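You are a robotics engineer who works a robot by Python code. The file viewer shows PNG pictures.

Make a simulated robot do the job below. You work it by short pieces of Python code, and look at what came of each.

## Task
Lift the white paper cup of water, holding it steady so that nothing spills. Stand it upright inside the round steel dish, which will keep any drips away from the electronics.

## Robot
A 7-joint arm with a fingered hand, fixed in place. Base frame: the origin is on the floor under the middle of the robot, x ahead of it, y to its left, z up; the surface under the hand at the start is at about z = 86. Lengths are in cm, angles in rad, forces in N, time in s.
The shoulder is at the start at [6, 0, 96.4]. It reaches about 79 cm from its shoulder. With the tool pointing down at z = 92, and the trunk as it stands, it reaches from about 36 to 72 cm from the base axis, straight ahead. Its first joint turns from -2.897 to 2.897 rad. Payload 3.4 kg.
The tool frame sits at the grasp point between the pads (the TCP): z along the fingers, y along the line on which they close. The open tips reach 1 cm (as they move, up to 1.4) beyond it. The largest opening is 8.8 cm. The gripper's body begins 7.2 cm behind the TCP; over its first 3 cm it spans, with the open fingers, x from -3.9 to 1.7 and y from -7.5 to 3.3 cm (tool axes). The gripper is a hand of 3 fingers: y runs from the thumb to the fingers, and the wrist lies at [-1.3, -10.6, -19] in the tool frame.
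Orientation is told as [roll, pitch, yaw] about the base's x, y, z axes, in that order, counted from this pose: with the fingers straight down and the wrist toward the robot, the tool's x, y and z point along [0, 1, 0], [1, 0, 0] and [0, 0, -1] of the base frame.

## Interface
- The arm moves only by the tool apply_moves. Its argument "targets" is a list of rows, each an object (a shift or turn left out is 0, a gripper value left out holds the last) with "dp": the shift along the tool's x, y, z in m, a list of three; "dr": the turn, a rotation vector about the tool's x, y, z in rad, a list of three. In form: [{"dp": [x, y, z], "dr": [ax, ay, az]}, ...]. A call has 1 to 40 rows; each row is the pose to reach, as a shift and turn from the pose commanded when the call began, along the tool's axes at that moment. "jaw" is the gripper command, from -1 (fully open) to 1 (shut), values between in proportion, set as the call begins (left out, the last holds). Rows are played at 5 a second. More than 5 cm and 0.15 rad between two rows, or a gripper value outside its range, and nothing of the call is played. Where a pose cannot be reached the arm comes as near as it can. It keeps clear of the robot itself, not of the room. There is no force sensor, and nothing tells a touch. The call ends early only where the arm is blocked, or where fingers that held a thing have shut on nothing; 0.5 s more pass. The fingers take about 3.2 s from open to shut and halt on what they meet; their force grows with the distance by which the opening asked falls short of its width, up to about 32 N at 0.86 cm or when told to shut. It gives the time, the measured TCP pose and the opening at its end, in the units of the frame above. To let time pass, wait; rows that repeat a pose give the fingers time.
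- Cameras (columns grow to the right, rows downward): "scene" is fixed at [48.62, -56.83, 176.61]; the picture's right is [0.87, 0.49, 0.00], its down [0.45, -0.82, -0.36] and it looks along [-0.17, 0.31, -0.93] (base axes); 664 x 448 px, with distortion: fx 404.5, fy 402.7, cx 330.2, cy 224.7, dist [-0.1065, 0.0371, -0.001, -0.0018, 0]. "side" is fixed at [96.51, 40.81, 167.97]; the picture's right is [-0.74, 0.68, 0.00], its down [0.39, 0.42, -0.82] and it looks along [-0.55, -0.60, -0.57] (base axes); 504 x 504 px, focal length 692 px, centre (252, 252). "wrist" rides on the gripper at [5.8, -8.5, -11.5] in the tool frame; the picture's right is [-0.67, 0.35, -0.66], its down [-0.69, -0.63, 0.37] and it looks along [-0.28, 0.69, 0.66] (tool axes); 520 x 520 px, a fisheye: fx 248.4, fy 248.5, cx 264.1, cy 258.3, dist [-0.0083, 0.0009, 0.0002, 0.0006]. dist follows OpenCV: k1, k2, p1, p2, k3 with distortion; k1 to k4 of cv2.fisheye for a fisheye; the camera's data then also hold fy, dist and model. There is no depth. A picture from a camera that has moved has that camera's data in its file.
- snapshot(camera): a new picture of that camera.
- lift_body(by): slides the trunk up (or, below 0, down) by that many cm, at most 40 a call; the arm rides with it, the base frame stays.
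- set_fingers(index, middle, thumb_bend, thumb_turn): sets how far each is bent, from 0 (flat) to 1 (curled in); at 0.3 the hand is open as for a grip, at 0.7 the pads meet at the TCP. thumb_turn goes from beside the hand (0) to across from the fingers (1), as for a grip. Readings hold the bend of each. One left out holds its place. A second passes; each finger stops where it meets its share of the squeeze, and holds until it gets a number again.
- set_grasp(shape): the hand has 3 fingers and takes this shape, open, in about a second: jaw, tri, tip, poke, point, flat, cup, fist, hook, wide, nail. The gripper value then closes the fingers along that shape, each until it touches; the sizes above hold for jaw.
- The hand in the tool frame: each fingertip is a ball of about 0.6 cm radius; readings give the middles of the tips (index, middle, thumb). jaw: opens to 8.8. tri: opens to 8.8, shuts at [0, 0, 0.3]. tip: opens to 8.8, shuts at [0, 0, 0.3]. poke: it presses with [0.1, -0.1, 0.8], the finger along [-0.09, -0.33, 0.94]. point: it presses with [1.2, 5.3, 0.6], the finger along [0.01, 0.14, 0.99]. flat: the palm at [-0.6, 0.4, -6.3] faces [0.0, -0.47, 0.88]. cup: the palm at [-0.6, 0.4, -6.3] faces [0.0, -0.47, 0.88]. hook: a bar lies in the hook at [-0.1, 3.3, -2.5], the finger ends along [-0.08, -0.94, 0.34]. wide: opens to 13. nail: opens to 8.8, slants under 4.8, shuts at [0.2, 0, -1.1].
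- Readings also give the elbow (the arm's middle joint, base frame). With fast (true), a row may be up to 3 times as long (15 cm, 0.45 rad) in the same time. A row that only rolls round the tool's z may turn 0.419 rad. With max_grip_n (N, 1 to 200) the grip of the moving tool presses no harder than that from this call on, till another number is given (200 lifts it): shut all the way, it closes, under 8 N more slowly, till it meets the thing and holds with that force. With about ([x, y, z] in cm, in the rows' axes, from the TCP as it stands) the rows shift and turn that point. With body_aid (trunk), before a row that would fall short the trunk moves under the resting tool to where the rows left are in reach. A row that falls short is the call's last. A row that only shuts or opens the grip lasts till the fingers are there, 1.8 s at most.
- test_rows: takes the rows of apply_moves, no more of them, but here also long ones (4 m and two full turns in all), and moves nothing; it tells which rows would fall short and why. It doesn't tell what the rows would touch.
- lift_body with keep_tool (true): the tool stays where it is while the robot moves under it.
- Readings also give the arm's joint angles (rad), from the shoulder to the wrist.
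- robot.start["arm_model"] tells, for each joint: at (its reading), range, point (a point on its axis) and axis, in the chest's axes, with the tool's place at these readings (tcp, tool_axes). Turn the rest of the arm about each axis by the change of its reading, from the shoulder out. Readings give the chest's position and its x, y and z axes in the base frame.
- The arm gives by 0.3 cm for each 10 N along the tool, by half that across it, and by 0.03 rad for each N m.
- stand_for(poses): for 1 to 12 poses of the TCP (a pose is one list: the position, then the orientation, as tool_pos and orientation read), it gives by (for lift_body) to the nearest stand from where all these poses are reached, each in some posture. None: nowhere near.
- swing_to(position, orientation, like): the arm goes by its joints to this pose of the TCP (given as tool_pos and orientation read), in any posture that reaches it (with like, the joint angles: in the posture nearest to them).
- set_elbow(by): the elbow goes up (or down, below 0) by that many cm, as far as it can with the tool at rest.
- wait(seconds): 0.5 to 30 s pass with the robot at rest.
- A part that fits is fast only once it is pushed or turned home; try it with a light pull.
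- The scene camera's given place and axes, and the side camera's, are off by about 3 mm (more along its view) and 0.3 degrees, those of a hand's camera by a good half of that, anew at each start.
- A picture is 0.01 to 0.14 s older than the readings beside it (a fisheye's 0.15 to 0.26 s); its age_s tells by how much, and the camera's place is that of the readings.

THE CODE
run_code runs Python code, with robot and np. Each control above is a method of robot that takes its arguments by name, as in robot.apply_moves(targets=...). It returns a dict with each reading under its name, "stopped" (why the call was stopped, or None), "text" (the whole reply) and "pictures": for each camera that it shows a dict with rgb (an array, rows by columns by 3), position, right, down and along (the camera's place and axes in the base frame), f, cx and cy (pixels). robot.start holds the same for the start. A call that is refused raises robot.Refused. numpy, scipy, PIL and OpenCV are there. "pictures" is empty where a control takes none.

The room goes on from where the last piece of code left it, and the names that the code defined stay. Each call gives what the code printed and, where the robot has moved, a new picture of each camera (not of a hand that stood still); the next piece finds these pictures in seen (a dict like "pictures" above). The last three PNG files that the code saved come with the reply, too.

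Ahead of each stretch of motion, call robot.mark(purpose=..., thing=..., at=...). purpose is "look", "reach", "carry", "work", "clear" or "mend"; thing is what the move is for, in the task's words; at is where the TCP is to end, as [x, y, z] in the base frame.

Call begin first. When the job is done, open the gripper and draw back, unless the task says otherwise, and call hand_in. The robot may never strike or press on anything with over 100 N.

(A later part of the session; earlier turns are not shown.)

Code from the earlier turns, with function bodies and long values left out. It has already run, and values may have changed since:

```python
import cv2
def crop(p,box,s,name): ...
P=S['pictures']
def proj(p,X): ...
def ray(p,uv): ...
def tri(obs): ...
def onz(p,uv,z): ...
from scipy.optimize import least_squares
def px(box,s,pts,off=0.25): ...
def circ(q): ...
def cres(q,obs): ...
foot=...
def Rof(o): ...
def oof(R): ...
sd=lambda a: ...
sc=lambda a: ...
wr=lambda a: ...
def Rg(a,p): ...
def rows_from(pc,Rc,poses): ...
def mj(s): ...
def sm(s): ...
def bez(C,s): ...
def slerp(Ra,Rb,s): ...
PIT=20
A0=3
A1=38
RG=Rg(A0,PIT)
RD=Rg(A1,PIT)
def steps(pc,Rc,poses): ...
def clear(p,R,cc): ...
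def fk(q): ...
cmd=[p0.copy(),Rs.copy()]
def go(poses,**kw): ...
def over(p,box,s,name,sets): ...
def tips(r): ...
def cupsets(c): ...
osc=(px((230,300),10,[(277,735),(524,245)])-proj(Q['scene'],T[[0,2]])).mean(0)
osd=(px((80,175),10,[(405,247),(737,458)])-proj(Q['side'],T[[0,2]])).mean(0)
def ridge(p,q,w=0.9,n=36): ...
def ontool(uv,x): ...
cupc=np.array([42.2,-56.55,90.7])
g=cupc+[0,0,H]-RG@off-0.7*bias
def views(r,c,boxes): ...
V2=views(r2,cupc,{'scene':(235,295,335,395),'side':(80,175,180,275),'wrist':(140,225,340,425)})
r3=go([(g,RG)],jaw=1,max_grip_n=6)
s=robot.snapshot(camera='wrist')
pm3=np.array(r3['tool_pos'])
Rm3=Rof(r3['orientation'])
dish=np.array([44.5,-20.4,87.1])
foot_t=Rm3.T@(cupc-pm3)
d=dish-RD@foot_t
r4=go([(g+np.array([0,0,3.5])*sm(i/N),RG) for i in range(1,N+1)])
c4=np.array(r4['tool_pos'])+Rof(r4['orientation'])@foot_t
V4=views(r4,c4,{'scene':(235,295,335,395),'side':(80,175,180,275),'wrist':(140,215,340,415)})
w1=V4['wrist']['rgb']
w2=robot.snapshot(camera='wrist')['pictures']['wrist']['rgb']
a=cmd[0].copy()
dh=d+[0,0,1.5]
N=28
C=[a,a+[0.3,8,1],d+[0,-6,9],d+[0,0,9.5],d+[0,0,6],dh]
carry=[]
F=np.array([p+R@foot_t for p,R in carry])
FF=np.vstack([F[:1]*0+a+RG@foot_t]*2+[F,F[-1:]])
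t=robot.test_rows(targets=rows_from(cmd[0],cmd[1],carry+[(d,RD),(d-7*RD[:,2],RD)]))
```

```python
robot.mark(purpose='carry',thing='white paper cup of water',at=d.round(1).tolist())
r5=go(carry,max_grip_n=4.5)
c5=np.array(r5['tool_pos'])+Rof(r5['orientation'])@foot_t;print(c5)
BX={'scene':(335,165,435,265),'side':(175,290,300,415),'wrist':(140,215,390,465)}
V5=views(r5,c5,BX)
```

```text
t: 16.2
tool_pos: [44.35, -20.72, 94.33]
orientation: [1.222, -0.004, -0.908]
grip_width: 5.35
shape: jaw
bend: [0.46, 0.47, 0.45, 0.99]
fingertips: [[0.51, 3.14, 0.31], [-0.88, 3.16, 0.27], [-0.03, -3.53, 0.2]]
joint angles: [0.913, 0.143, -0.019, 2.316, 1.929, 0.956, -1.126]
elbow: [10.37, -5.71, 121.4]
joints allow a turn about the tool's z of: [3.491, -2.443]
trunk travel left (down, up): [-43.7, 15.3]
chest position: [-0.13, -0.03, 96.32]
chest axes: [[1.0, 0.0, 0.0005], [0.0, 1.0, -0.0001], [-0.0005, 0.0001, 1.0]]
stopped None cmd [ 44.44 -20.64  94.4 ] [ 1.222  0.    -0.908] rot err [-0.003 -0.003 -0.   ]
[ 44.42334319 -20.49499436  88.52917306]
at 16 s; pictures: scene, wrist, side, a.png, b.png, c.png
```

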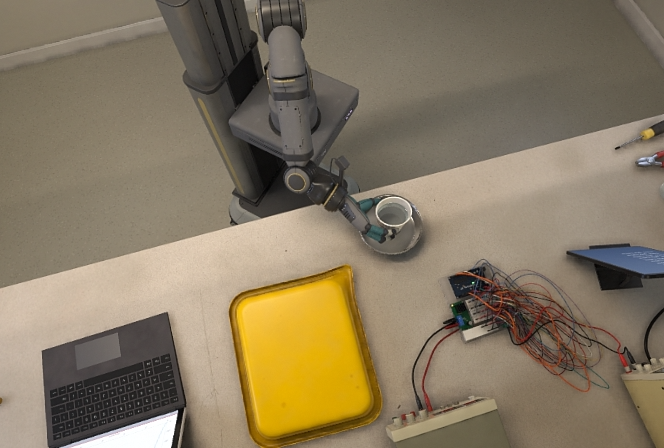

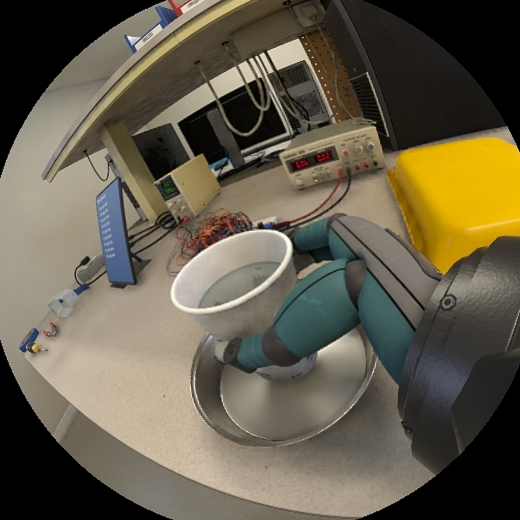

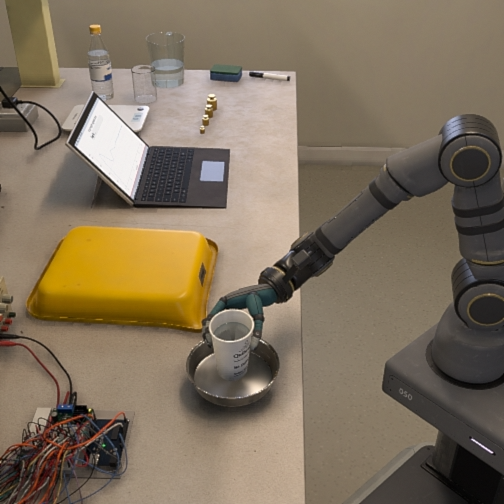

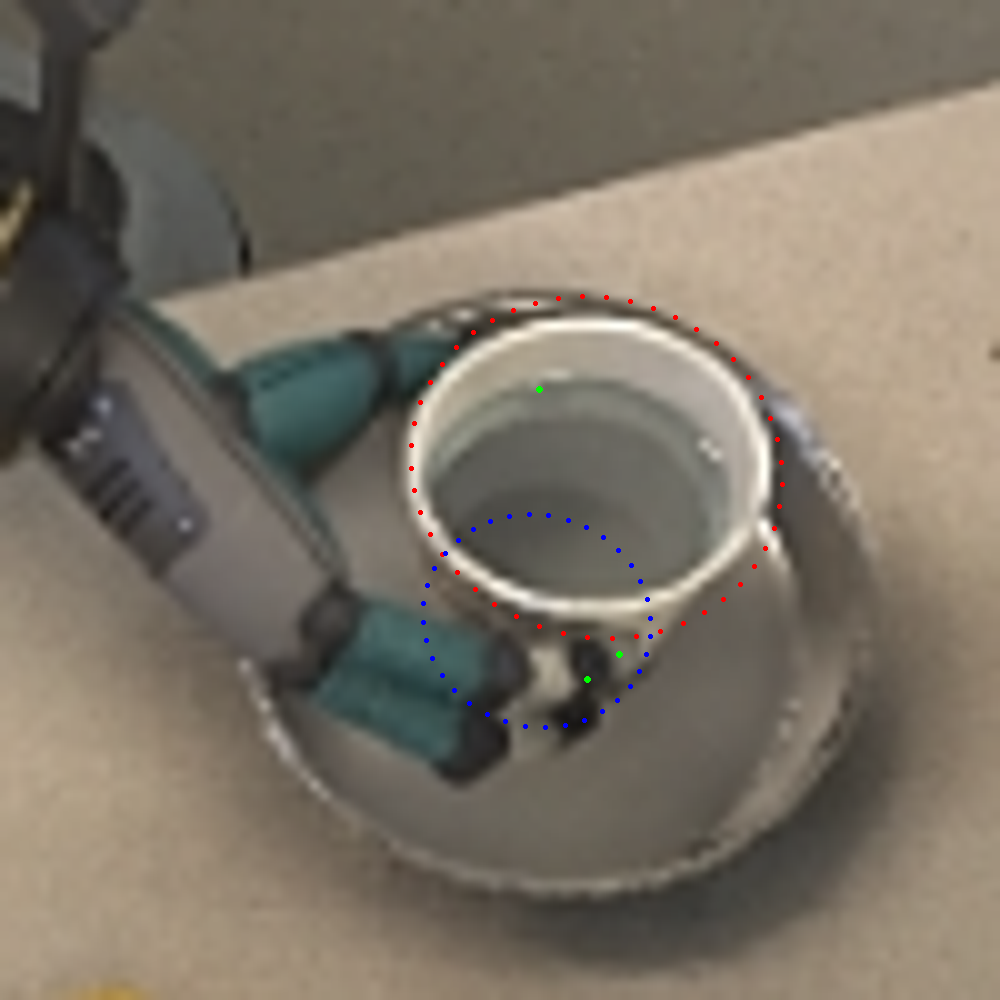

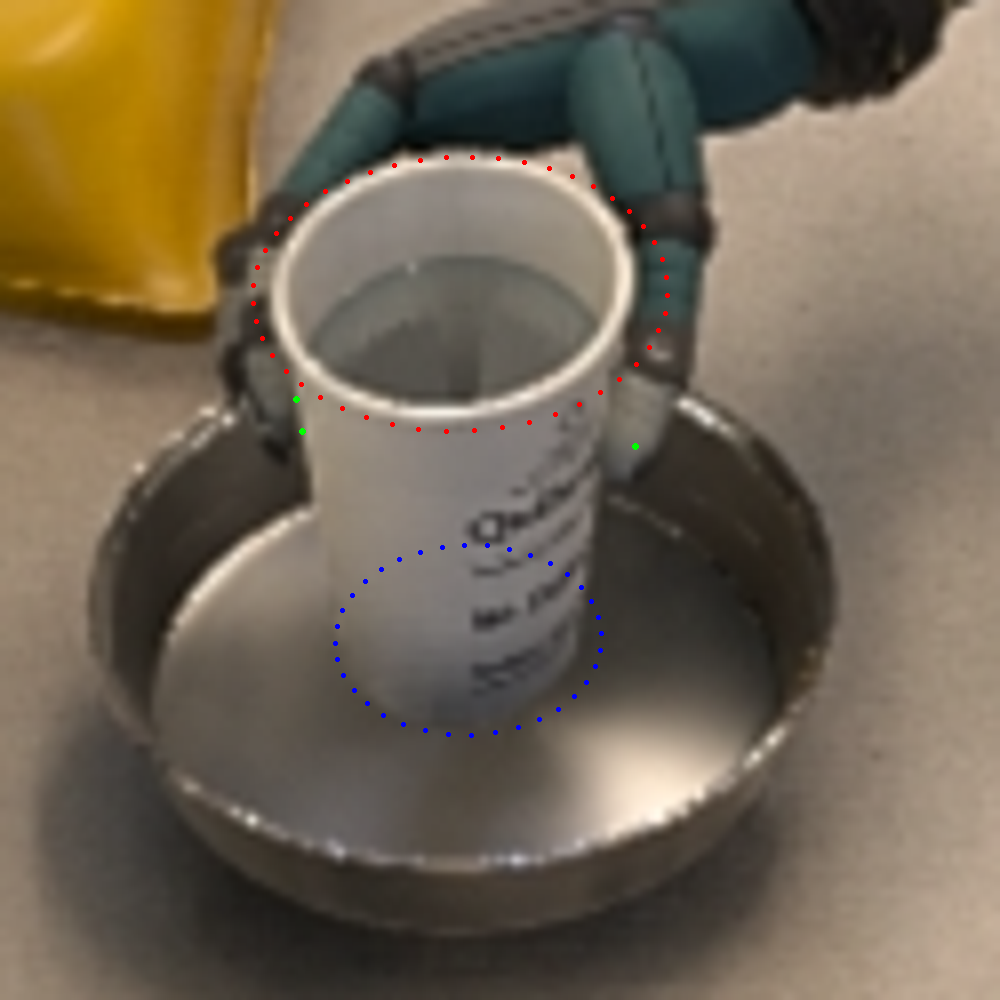

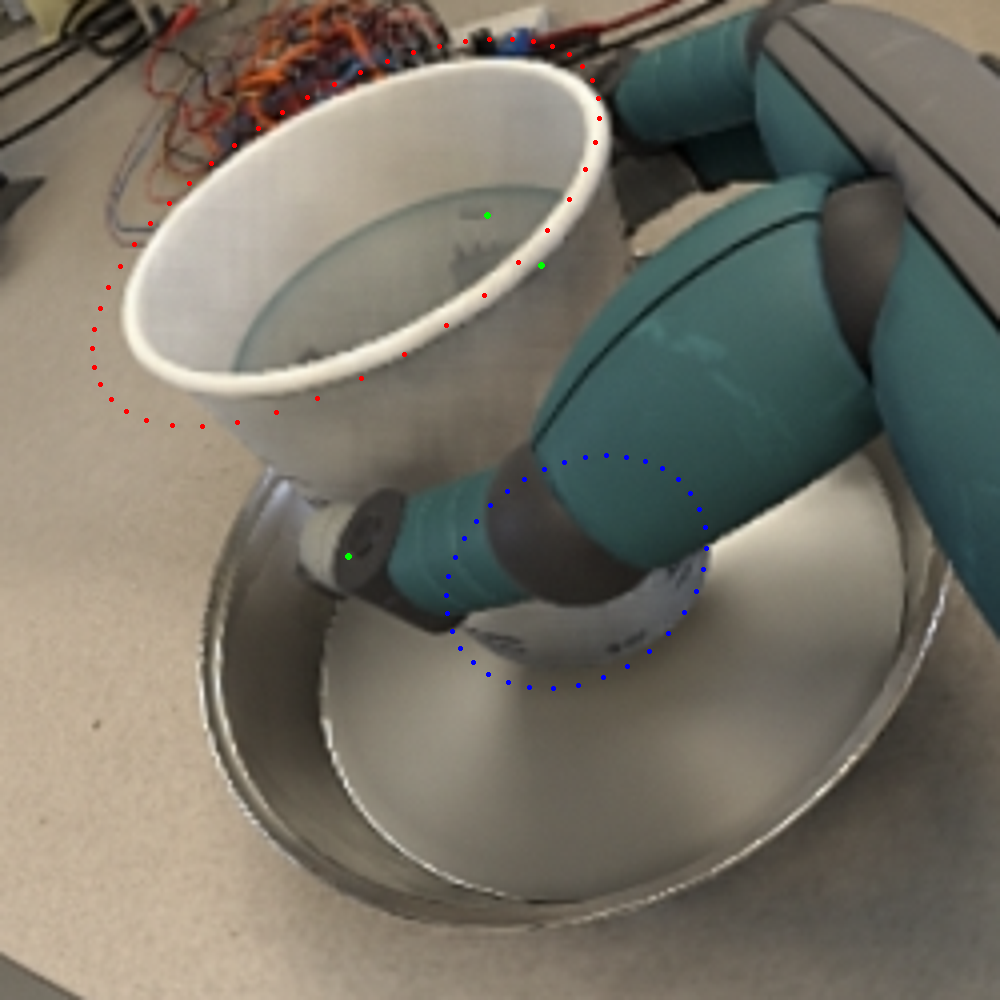

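```python
fl=[(V5['wrist'],px((140,215),4,[(331,620),(322,700),(340,770),(385,835),(450,882),(530,900),(905,600),(897,520),(875,470)])),
(P['side'],px((180,320),8,[(112,450),(135,385),(200,310),(290,262),(380,240),(590,262),(650,300),(715,370),(738,440)])-osd),
(P['scene'],px((350,185),10,[(290,202),(360,187),(570,265),(630,355),(648,440),(635,520),(120,420),(150,310)])-osc*.8),
(P['wrist'],px((125,215),8,[(97,400),(115,310),(190,215),(400,173),(525,240),(610,345),(648,480),(630,610)]))]
for sub in ([0,1,2,3],[0,1],[0,2],[0,3],[1,2,3]):
    r=least_squares(cres,[44,-20,87,6],args=([fl[i] for i in sub],));print(sub,r.x.round(2),np.abs(r.fun).mean().round(3))
ft=[(V2['wrist'],px((140,225),5,[(580,762),(620,791),(680,805),(750,797),(810,760),(855,705),(876,640)])),(foot[0][0],foot[0][1]-osd),foot[1]]
r=least_squares(lambda q:np.r_[cres(q,ft),q[0]-42.2,q[1]+56.55],[42,-56.5,90.7,2.7]);print('foot before',r.x.round(2))
```

```text
[0, 1, 2, 3] [ 44.48 -20.4   87.18   6.32] 0.049
[0, 1] [ 44.53 -20.42  87.12   6.36] 0.042
[0, 2] [ 44.41 -20.35  87.17   6.3 ] 0.025
[0, 3] [ 44.51 -20.38  87.12   6.33] 0.036
[1, 2, 3] [ 44.49 -20.4   87.21   6.3 ] 0.055
foot before [ 42.26 -56.55  90.66   2.65]
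at 16 s; pictures: none, as the robot has not moved
```

```python
a=cmd[0].copy();e=a+[0,0,-1.52];N=5
robot.mark(purpose='carry',thing='white paper cup of water',at=e.round(1).tolist())
r6=go([(a+(e-a)*sm(i/N),RD) for i in range(1,N+1)])
c6=np.array(r6['tool_pos'])+Rof(r6['orientation'])@foot_t;print(c6)
V6=views(r6,c6,BX)
for nm,b in dict(rimL=(165,270,205,320),foot=(258,366,312,384),rimR=(260,232,295,272)).items():
    f=lambda w:cv2.cvtColor(w['wrist']['rgb'],cv2.COLOR_RGB2GRAY)[b[1]:b[3],b[0]:b[2]].astype(np.float32)
    print(nm,cv2.findTransformECC(f(V5),f(V6),np.eye(2,3,dtype=np.float32),cv2.MOTION_TRANSLATION)[1][:,2])
```

```text
t: 17.4
tool_pos: [44.43, -20.77, 93.04]
orientation: [1.225, -0.005, -0.909]
grip_width: 5.36
shape: jaw
bend: [0.46, 0.47, 0.45, 0.99]
fingertips: [[0.51, 3.14, 0.31], [-0.88, 3.16, 0.27], [0.12, -3.5, 0.33]]
joint angles: [0.913, 0.188, -0.021, 2.321, 1.962, 0.976, -1.183]
elbow: [11.09, -6.9, 121.4]
joints allow a turn about the tool's z of: [3.491, -2.269]
trunk travel left (down, up): [-43.7, 15.3]
chest position: [-0.15, -0.03, 96.33]
chest axes: [[1.0, 0.0, 0.0006], [0.0, 1.0, -0.0001], [-0.0006, 0.0001, 1.0]]
stopped None cmd [ 44.44 -20.64  92.88] [ 1.222  0.    -0.908] rot err [-0.002 -0.006 -0.001]
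[ 44.52085767 -20.53894884  87.23965861]
rimL [-0.37277013 -0.26087916]
foot [-4.197768  -1.9403346]
rimR [-0.7526555  -0.77147156]
at 17 s; pictures: scene, wrist, side, a.png, b.png, c.png
```

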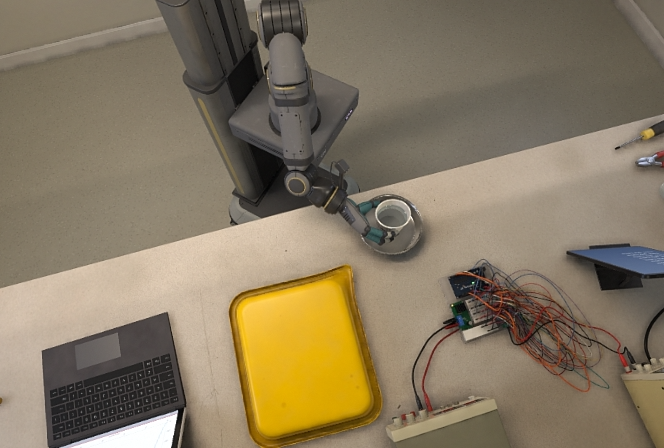

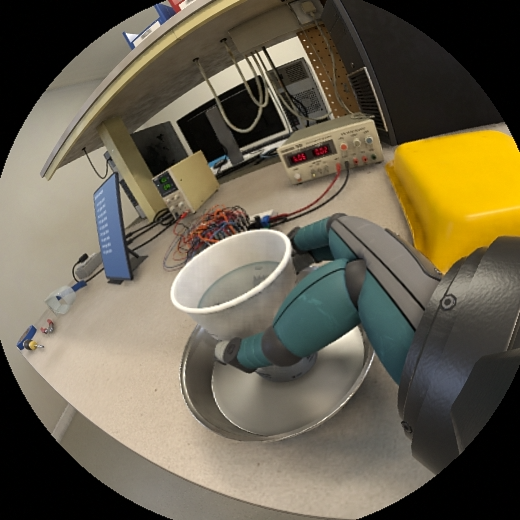

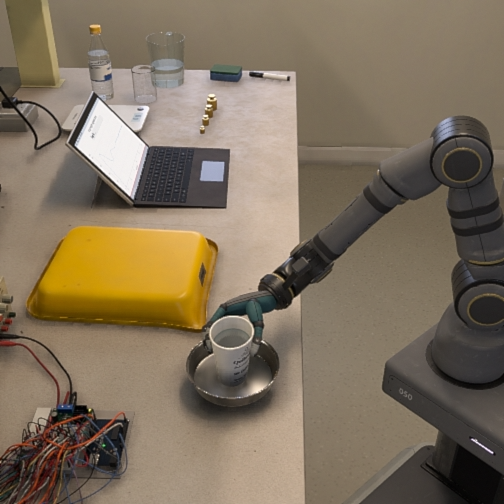

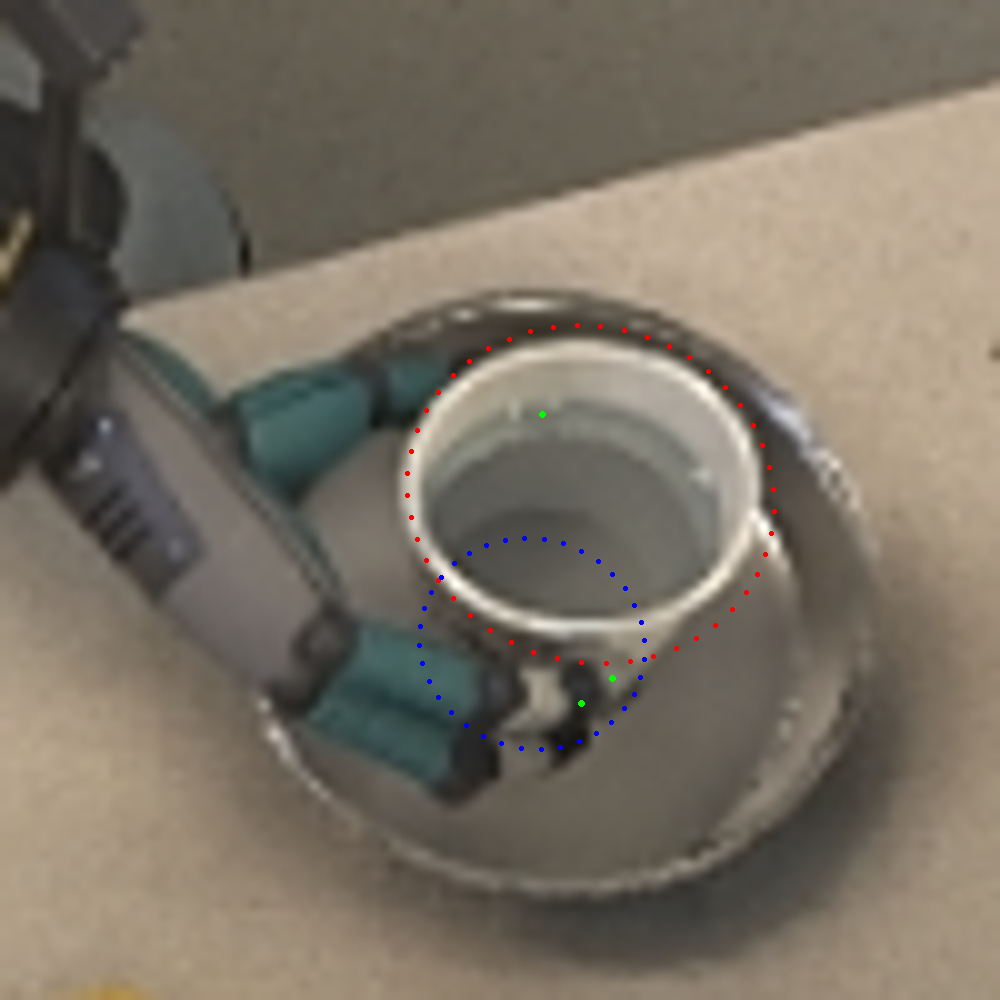

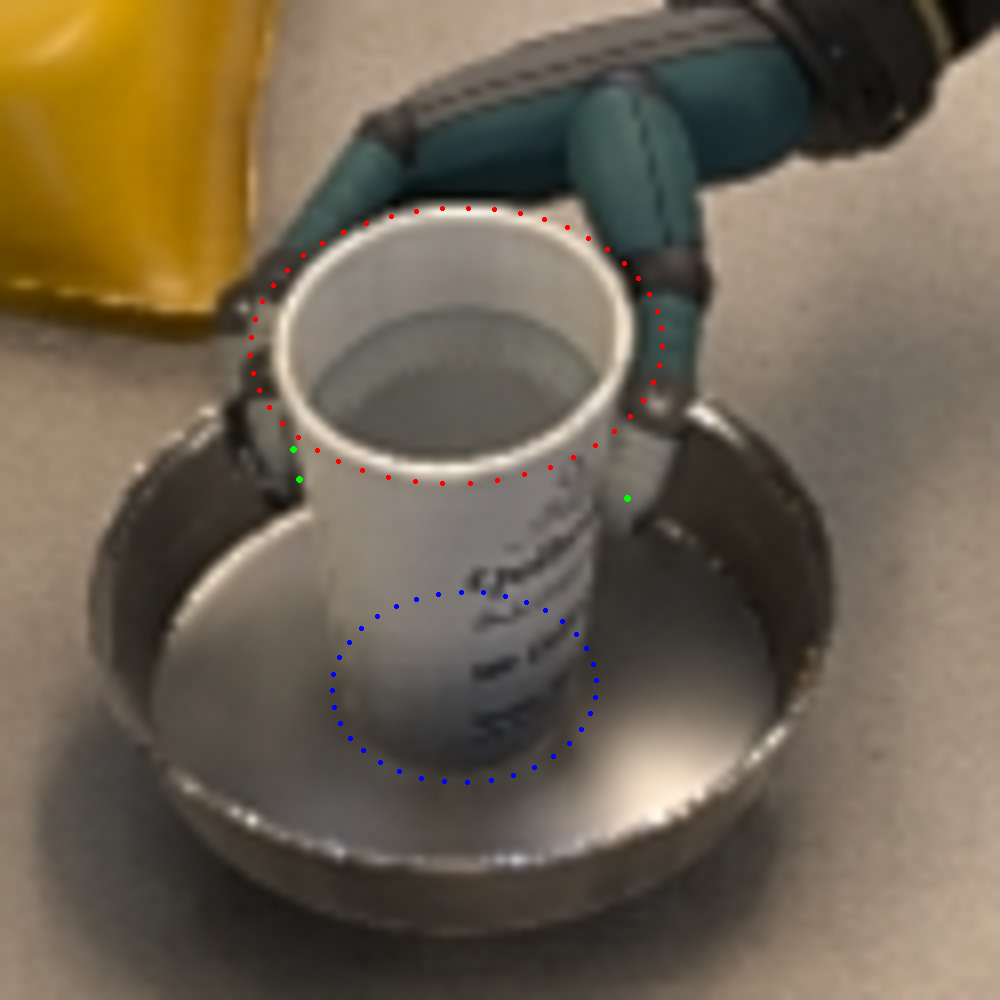

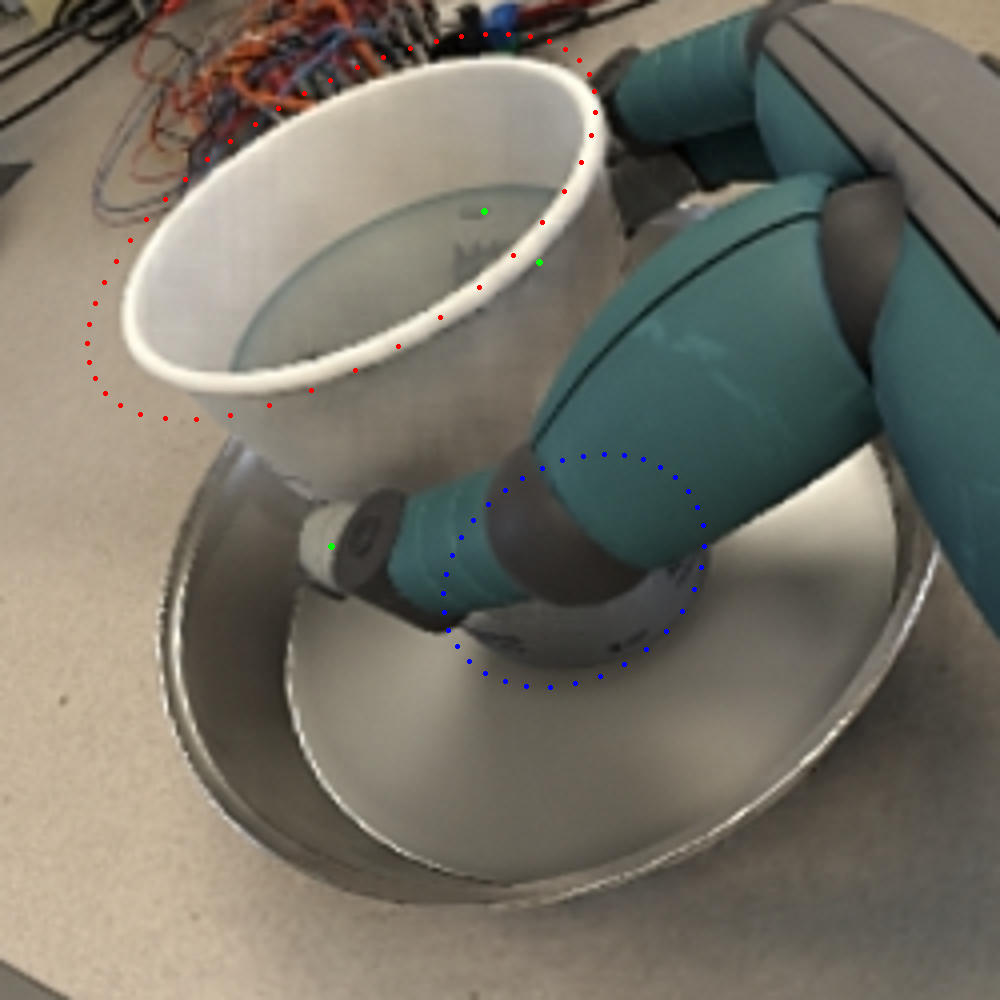

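```python
a=cmd[0].copy();fin=a-12*RD[:,2]+[0,0,7]
robot.mark(purpose='clear',thing='white paper cup of water',at=fin.round(1).tolist())
r7=go([(a,RD)],jaw=-1)
V7=views(r7,dish,BX)
N=12
back=[(bez([a,a-7*RD[:,2],a-11*RD[:,2],fin],sm(i/N)),RD) for i in range(1,N+1)]
print([round(float(clear(p,R,dish)),1) for p,R in back])
print(robot.test_rows(targets=rows_from(cmd[0],cmd[1],back))['text'])
```

```text
t: 18.8
tool_pos: [44.47, -20.6, 92.9]
orientation: [1.223, -0.003, -0.91]
grip_width: 8.34
shape: jaw
bend: [0.3, 0.3, 0.33, 0.97]
fingertips: [[0.5, 5.0, 0.23], [-0.92, 5.01, 0.37], [-0.01, -5.01, 0.07]]
joint angles: [0.911, 0.19, -0.019, 2.323, 1.965, 0.974, -1.187]
elbow: [11.09, -6.9, 121.4]
joints allow a turn about the tool's z of: [3.491, -2.269]
trunk travel left (down, up): [-43.7, 15.3]
chest position: [-0.14, -0.03, 96.32]
chest axes: [[1.0, 0.0, 0.0006], [0.0, 1.0, -0.0001], [-0.0006, 0.0001, 1.0]]
stopped None cmd [ 44.44 -20.64  92.88] [ 1.222  0.    -0.908] rot err [-0.002 -0.003 -0.002]
[0.6, 1.0, 1.6, 2.4, 3.4, 4.6, 5.9, 7.1, 8.3, 9.3, 10.0, 10.3]
every row is in reach
fingertips at the last pose, as now bent (base frame): [[38.9, -31.3, 104.4], [38.7, -31.5, 103.0], [32.6, -23.6, 104.0]]
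at 19 s; pictures: scene, wrist, side, a.png, b.png, c.png
```

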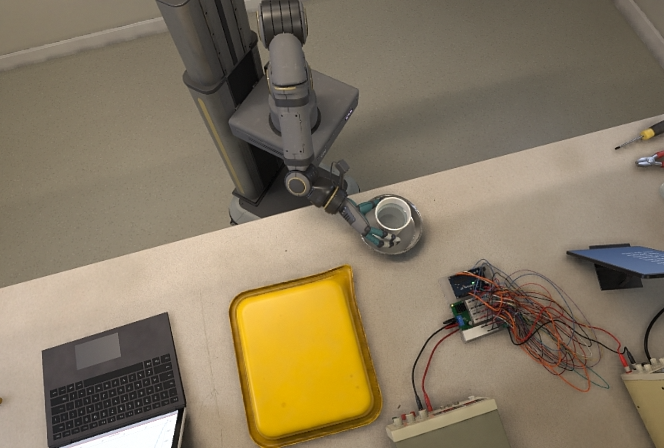

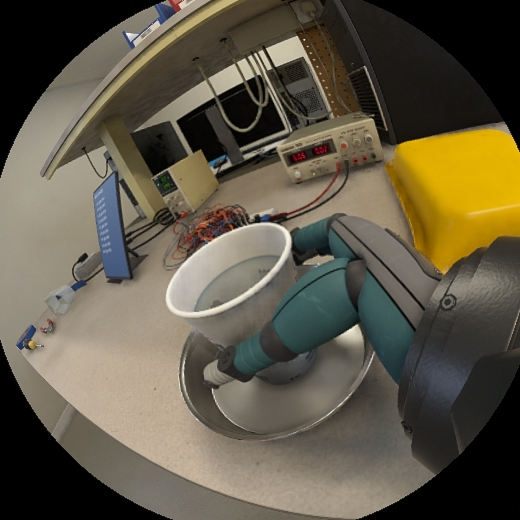

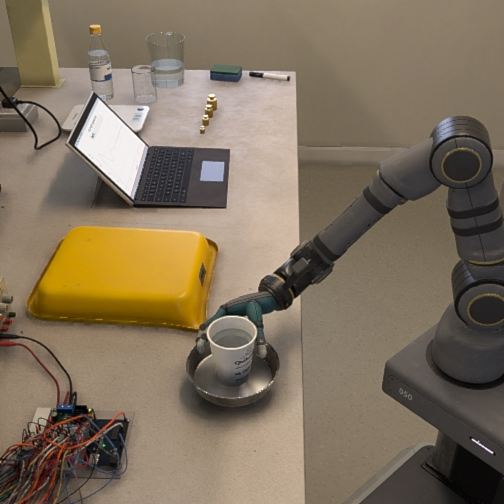

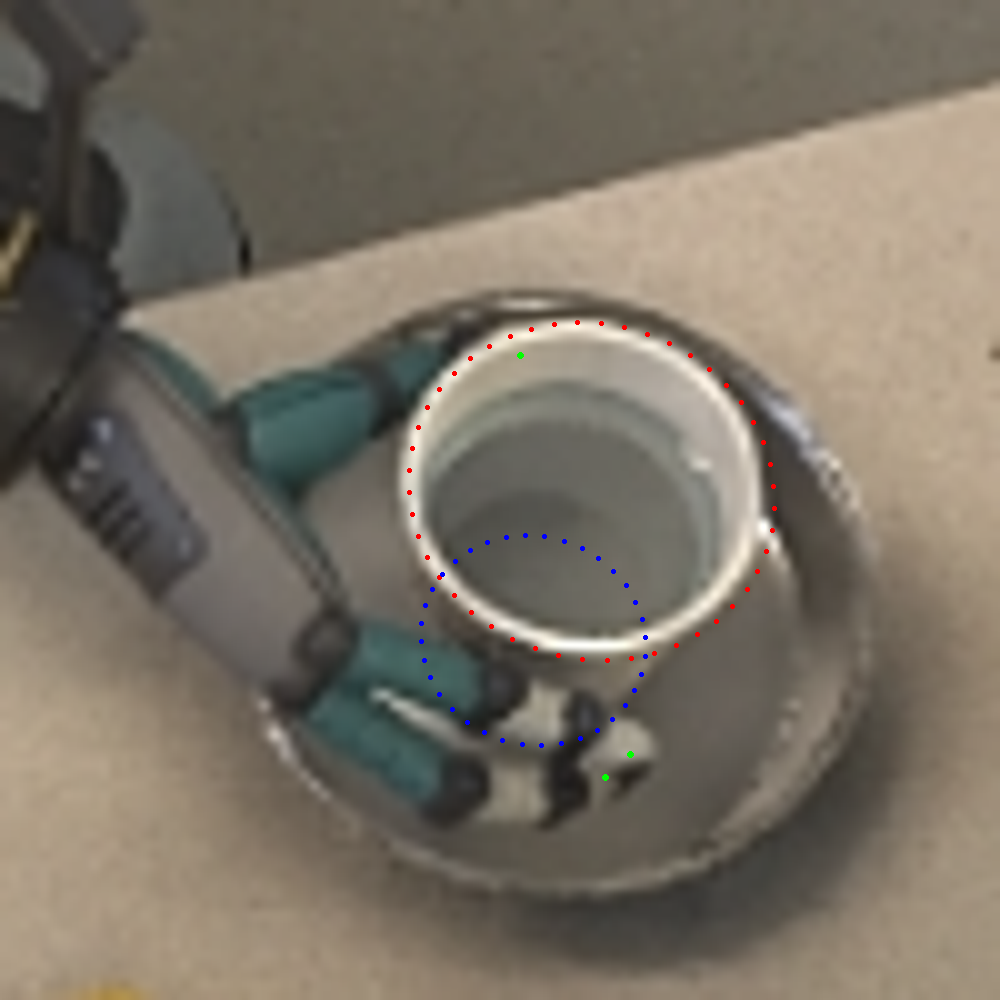

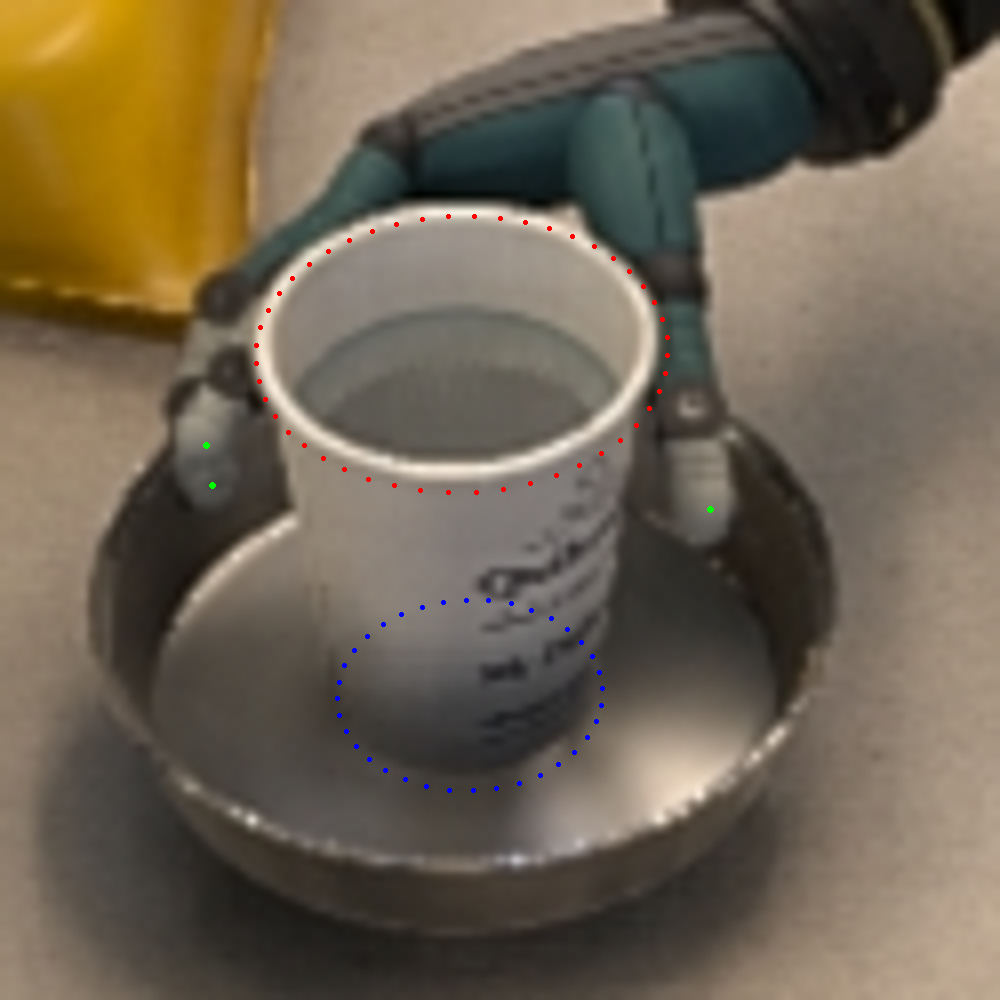

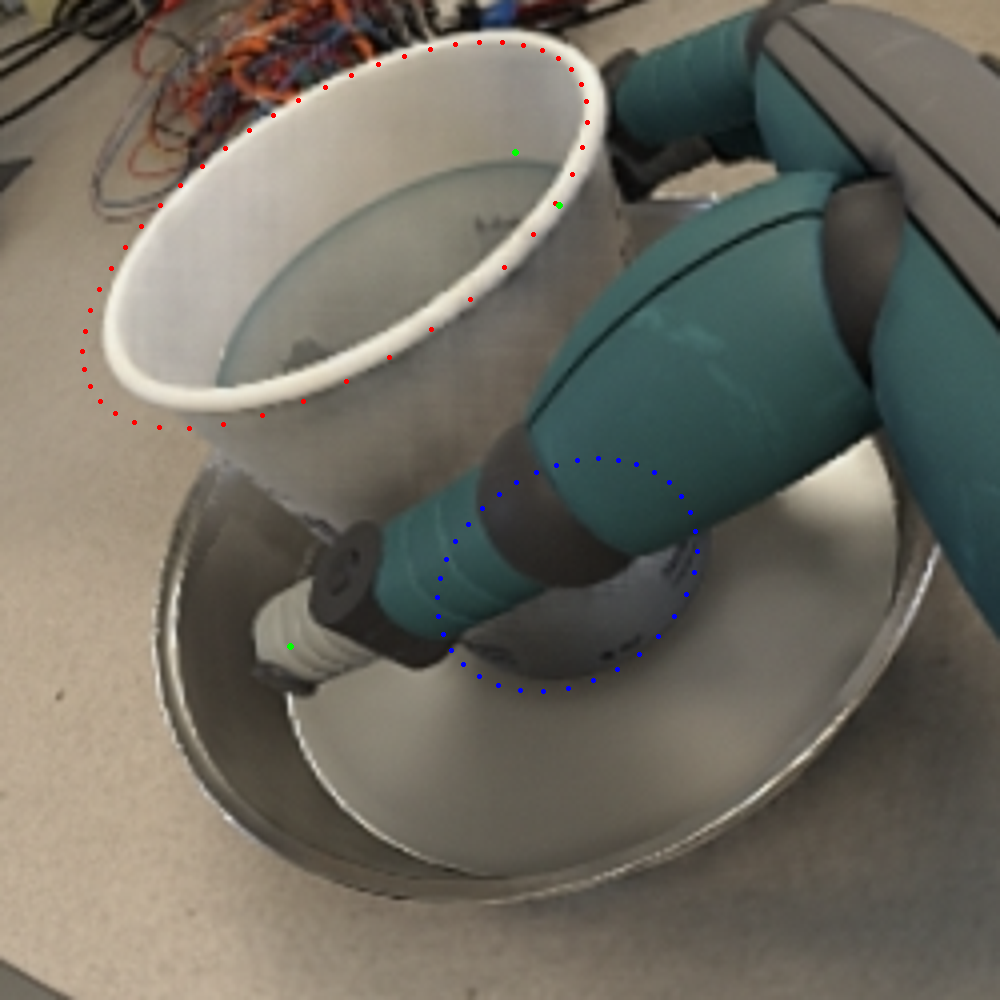

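```python
robot.mark(purpose='clear',thing='white paper cup of water',at=fin.round(1).tolist())
r8=go(back)
cf=np.array([44.3,-20.55,87.2])
V8=views(r8,cf,{'scene':(335,165,435,265),'side':(175,290,300,415),'wrist':(130,270,330,470)})
pp=dict(V8['side']);pp['cx']+=osd[0];pp['cy']+=osd[1]
over(pp,(175,290,300,415),8,'b.png',[(circ([cf[0],cf[1],cf[2]+9.15,3.75])[::20],'red',2),(circ([cf[0],cf[1],cf[2]+6.84,3.47])[::20],'cyan',2)])
```

```text
t: 22.1
tool_pos: [35.52, -27.72, 104.03]
orientation: [1.223, -0.003, -0.91]
grip_width: 8.34
shape: jaw
bend: [0.3, 0.3, 0.33, 0.97]
fingertips: [[0.5, 5.0, 0.23], [-0.92, 5.01, 0.37], [-0.01, -5.01, 0.07]]
joint angles: [1.08, -0.003, -0.215, 2.117, 1.475, 1.183, -0.7]
elbow: [6.78, -3.22, 122.33]
joints allow a turn about the tool's z of: [2.269, -2.793]
trunk travel left (down, up): [-43.7, 15.3]
chest position: [-0.16, -0.03, 96.32]
chest axes: [[1.0, 0.0, 0.0007], [0.0, 1.0, -0.0001], [-0.0007, 0.0001, 1.0]]
stopped None cmd [ 35.56 -27.58 103.98] [ 1.222  0.    -0.908] rot err [-0.002 -0.003 -0.002]
at 22 s; pictures: scene, wrist, side, a.png, c.png, b.png
```

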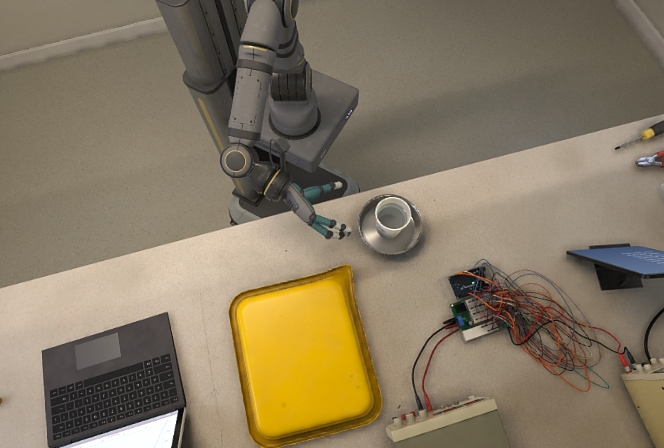

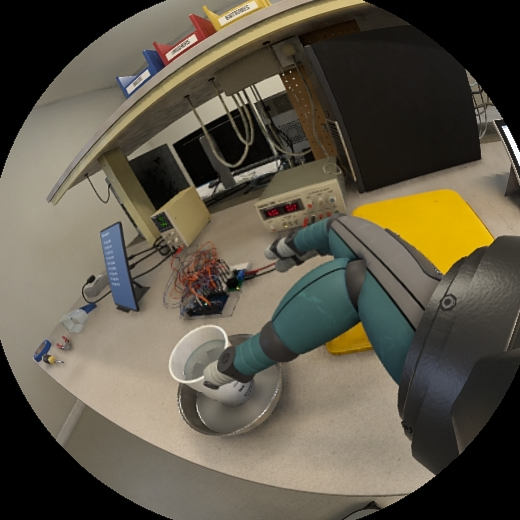

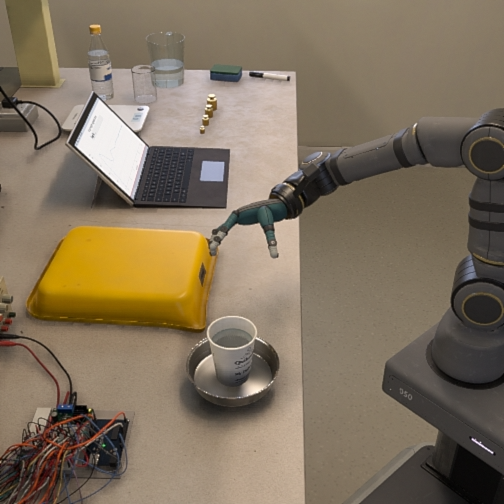

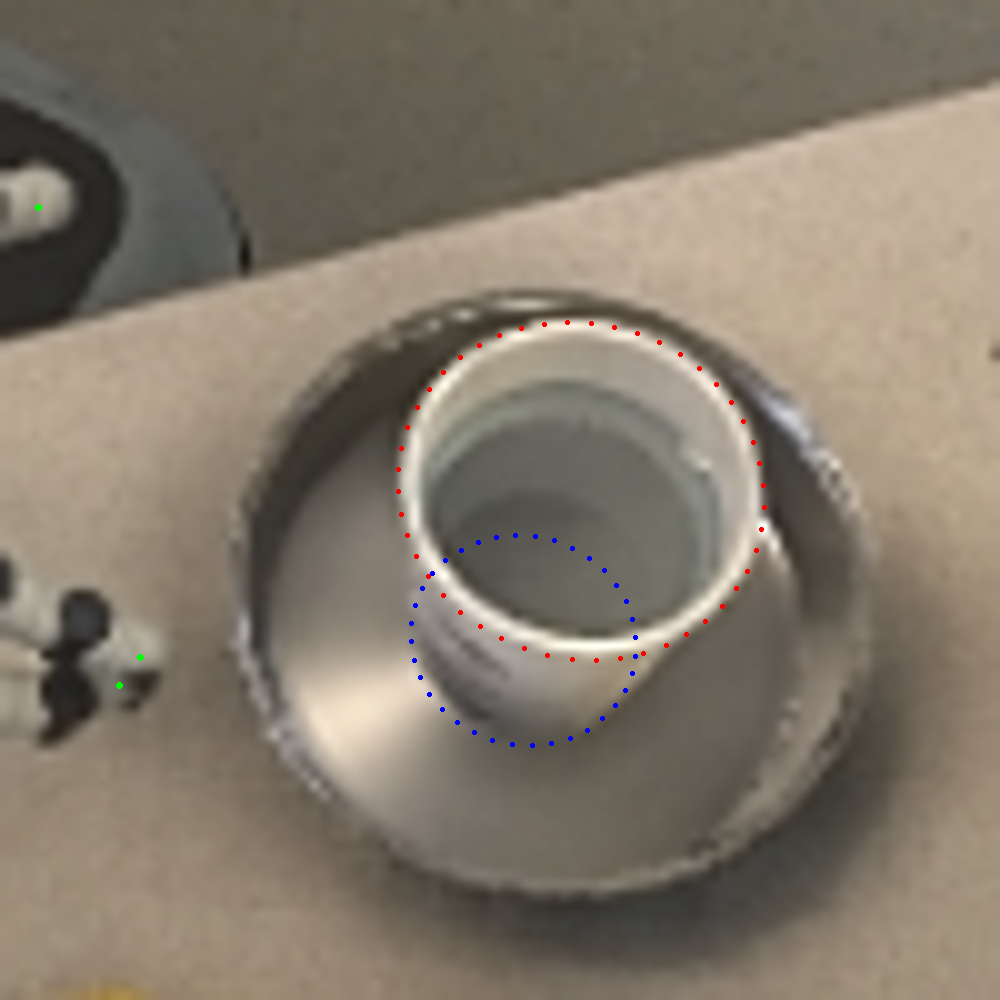

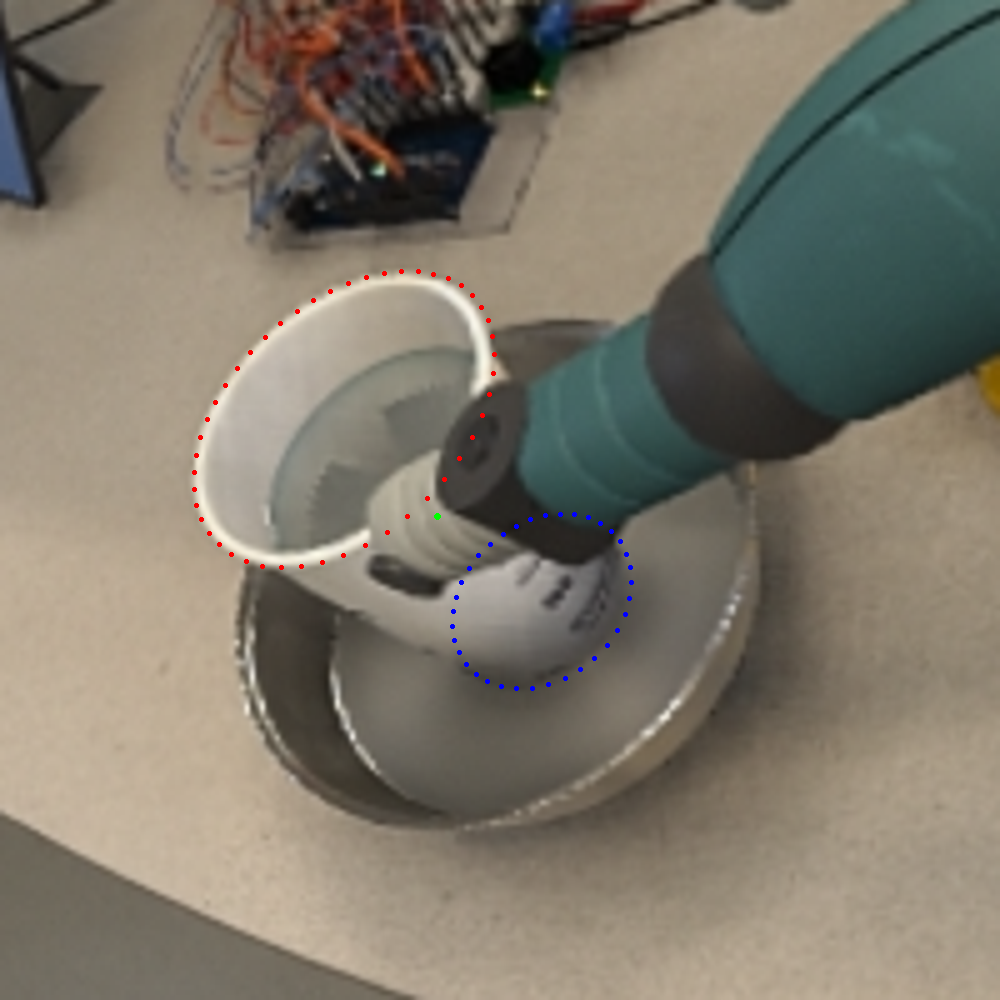

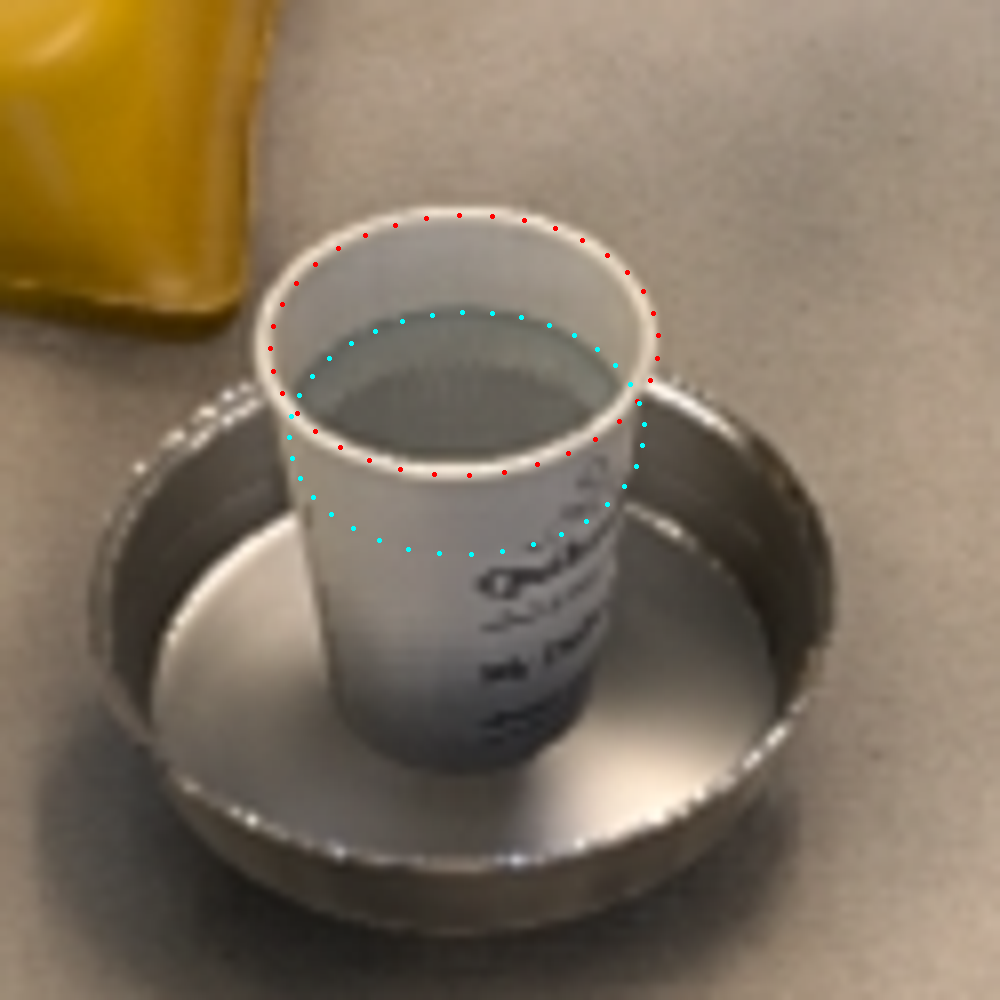

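Request:
hand_in()

```text
Handed in.
```

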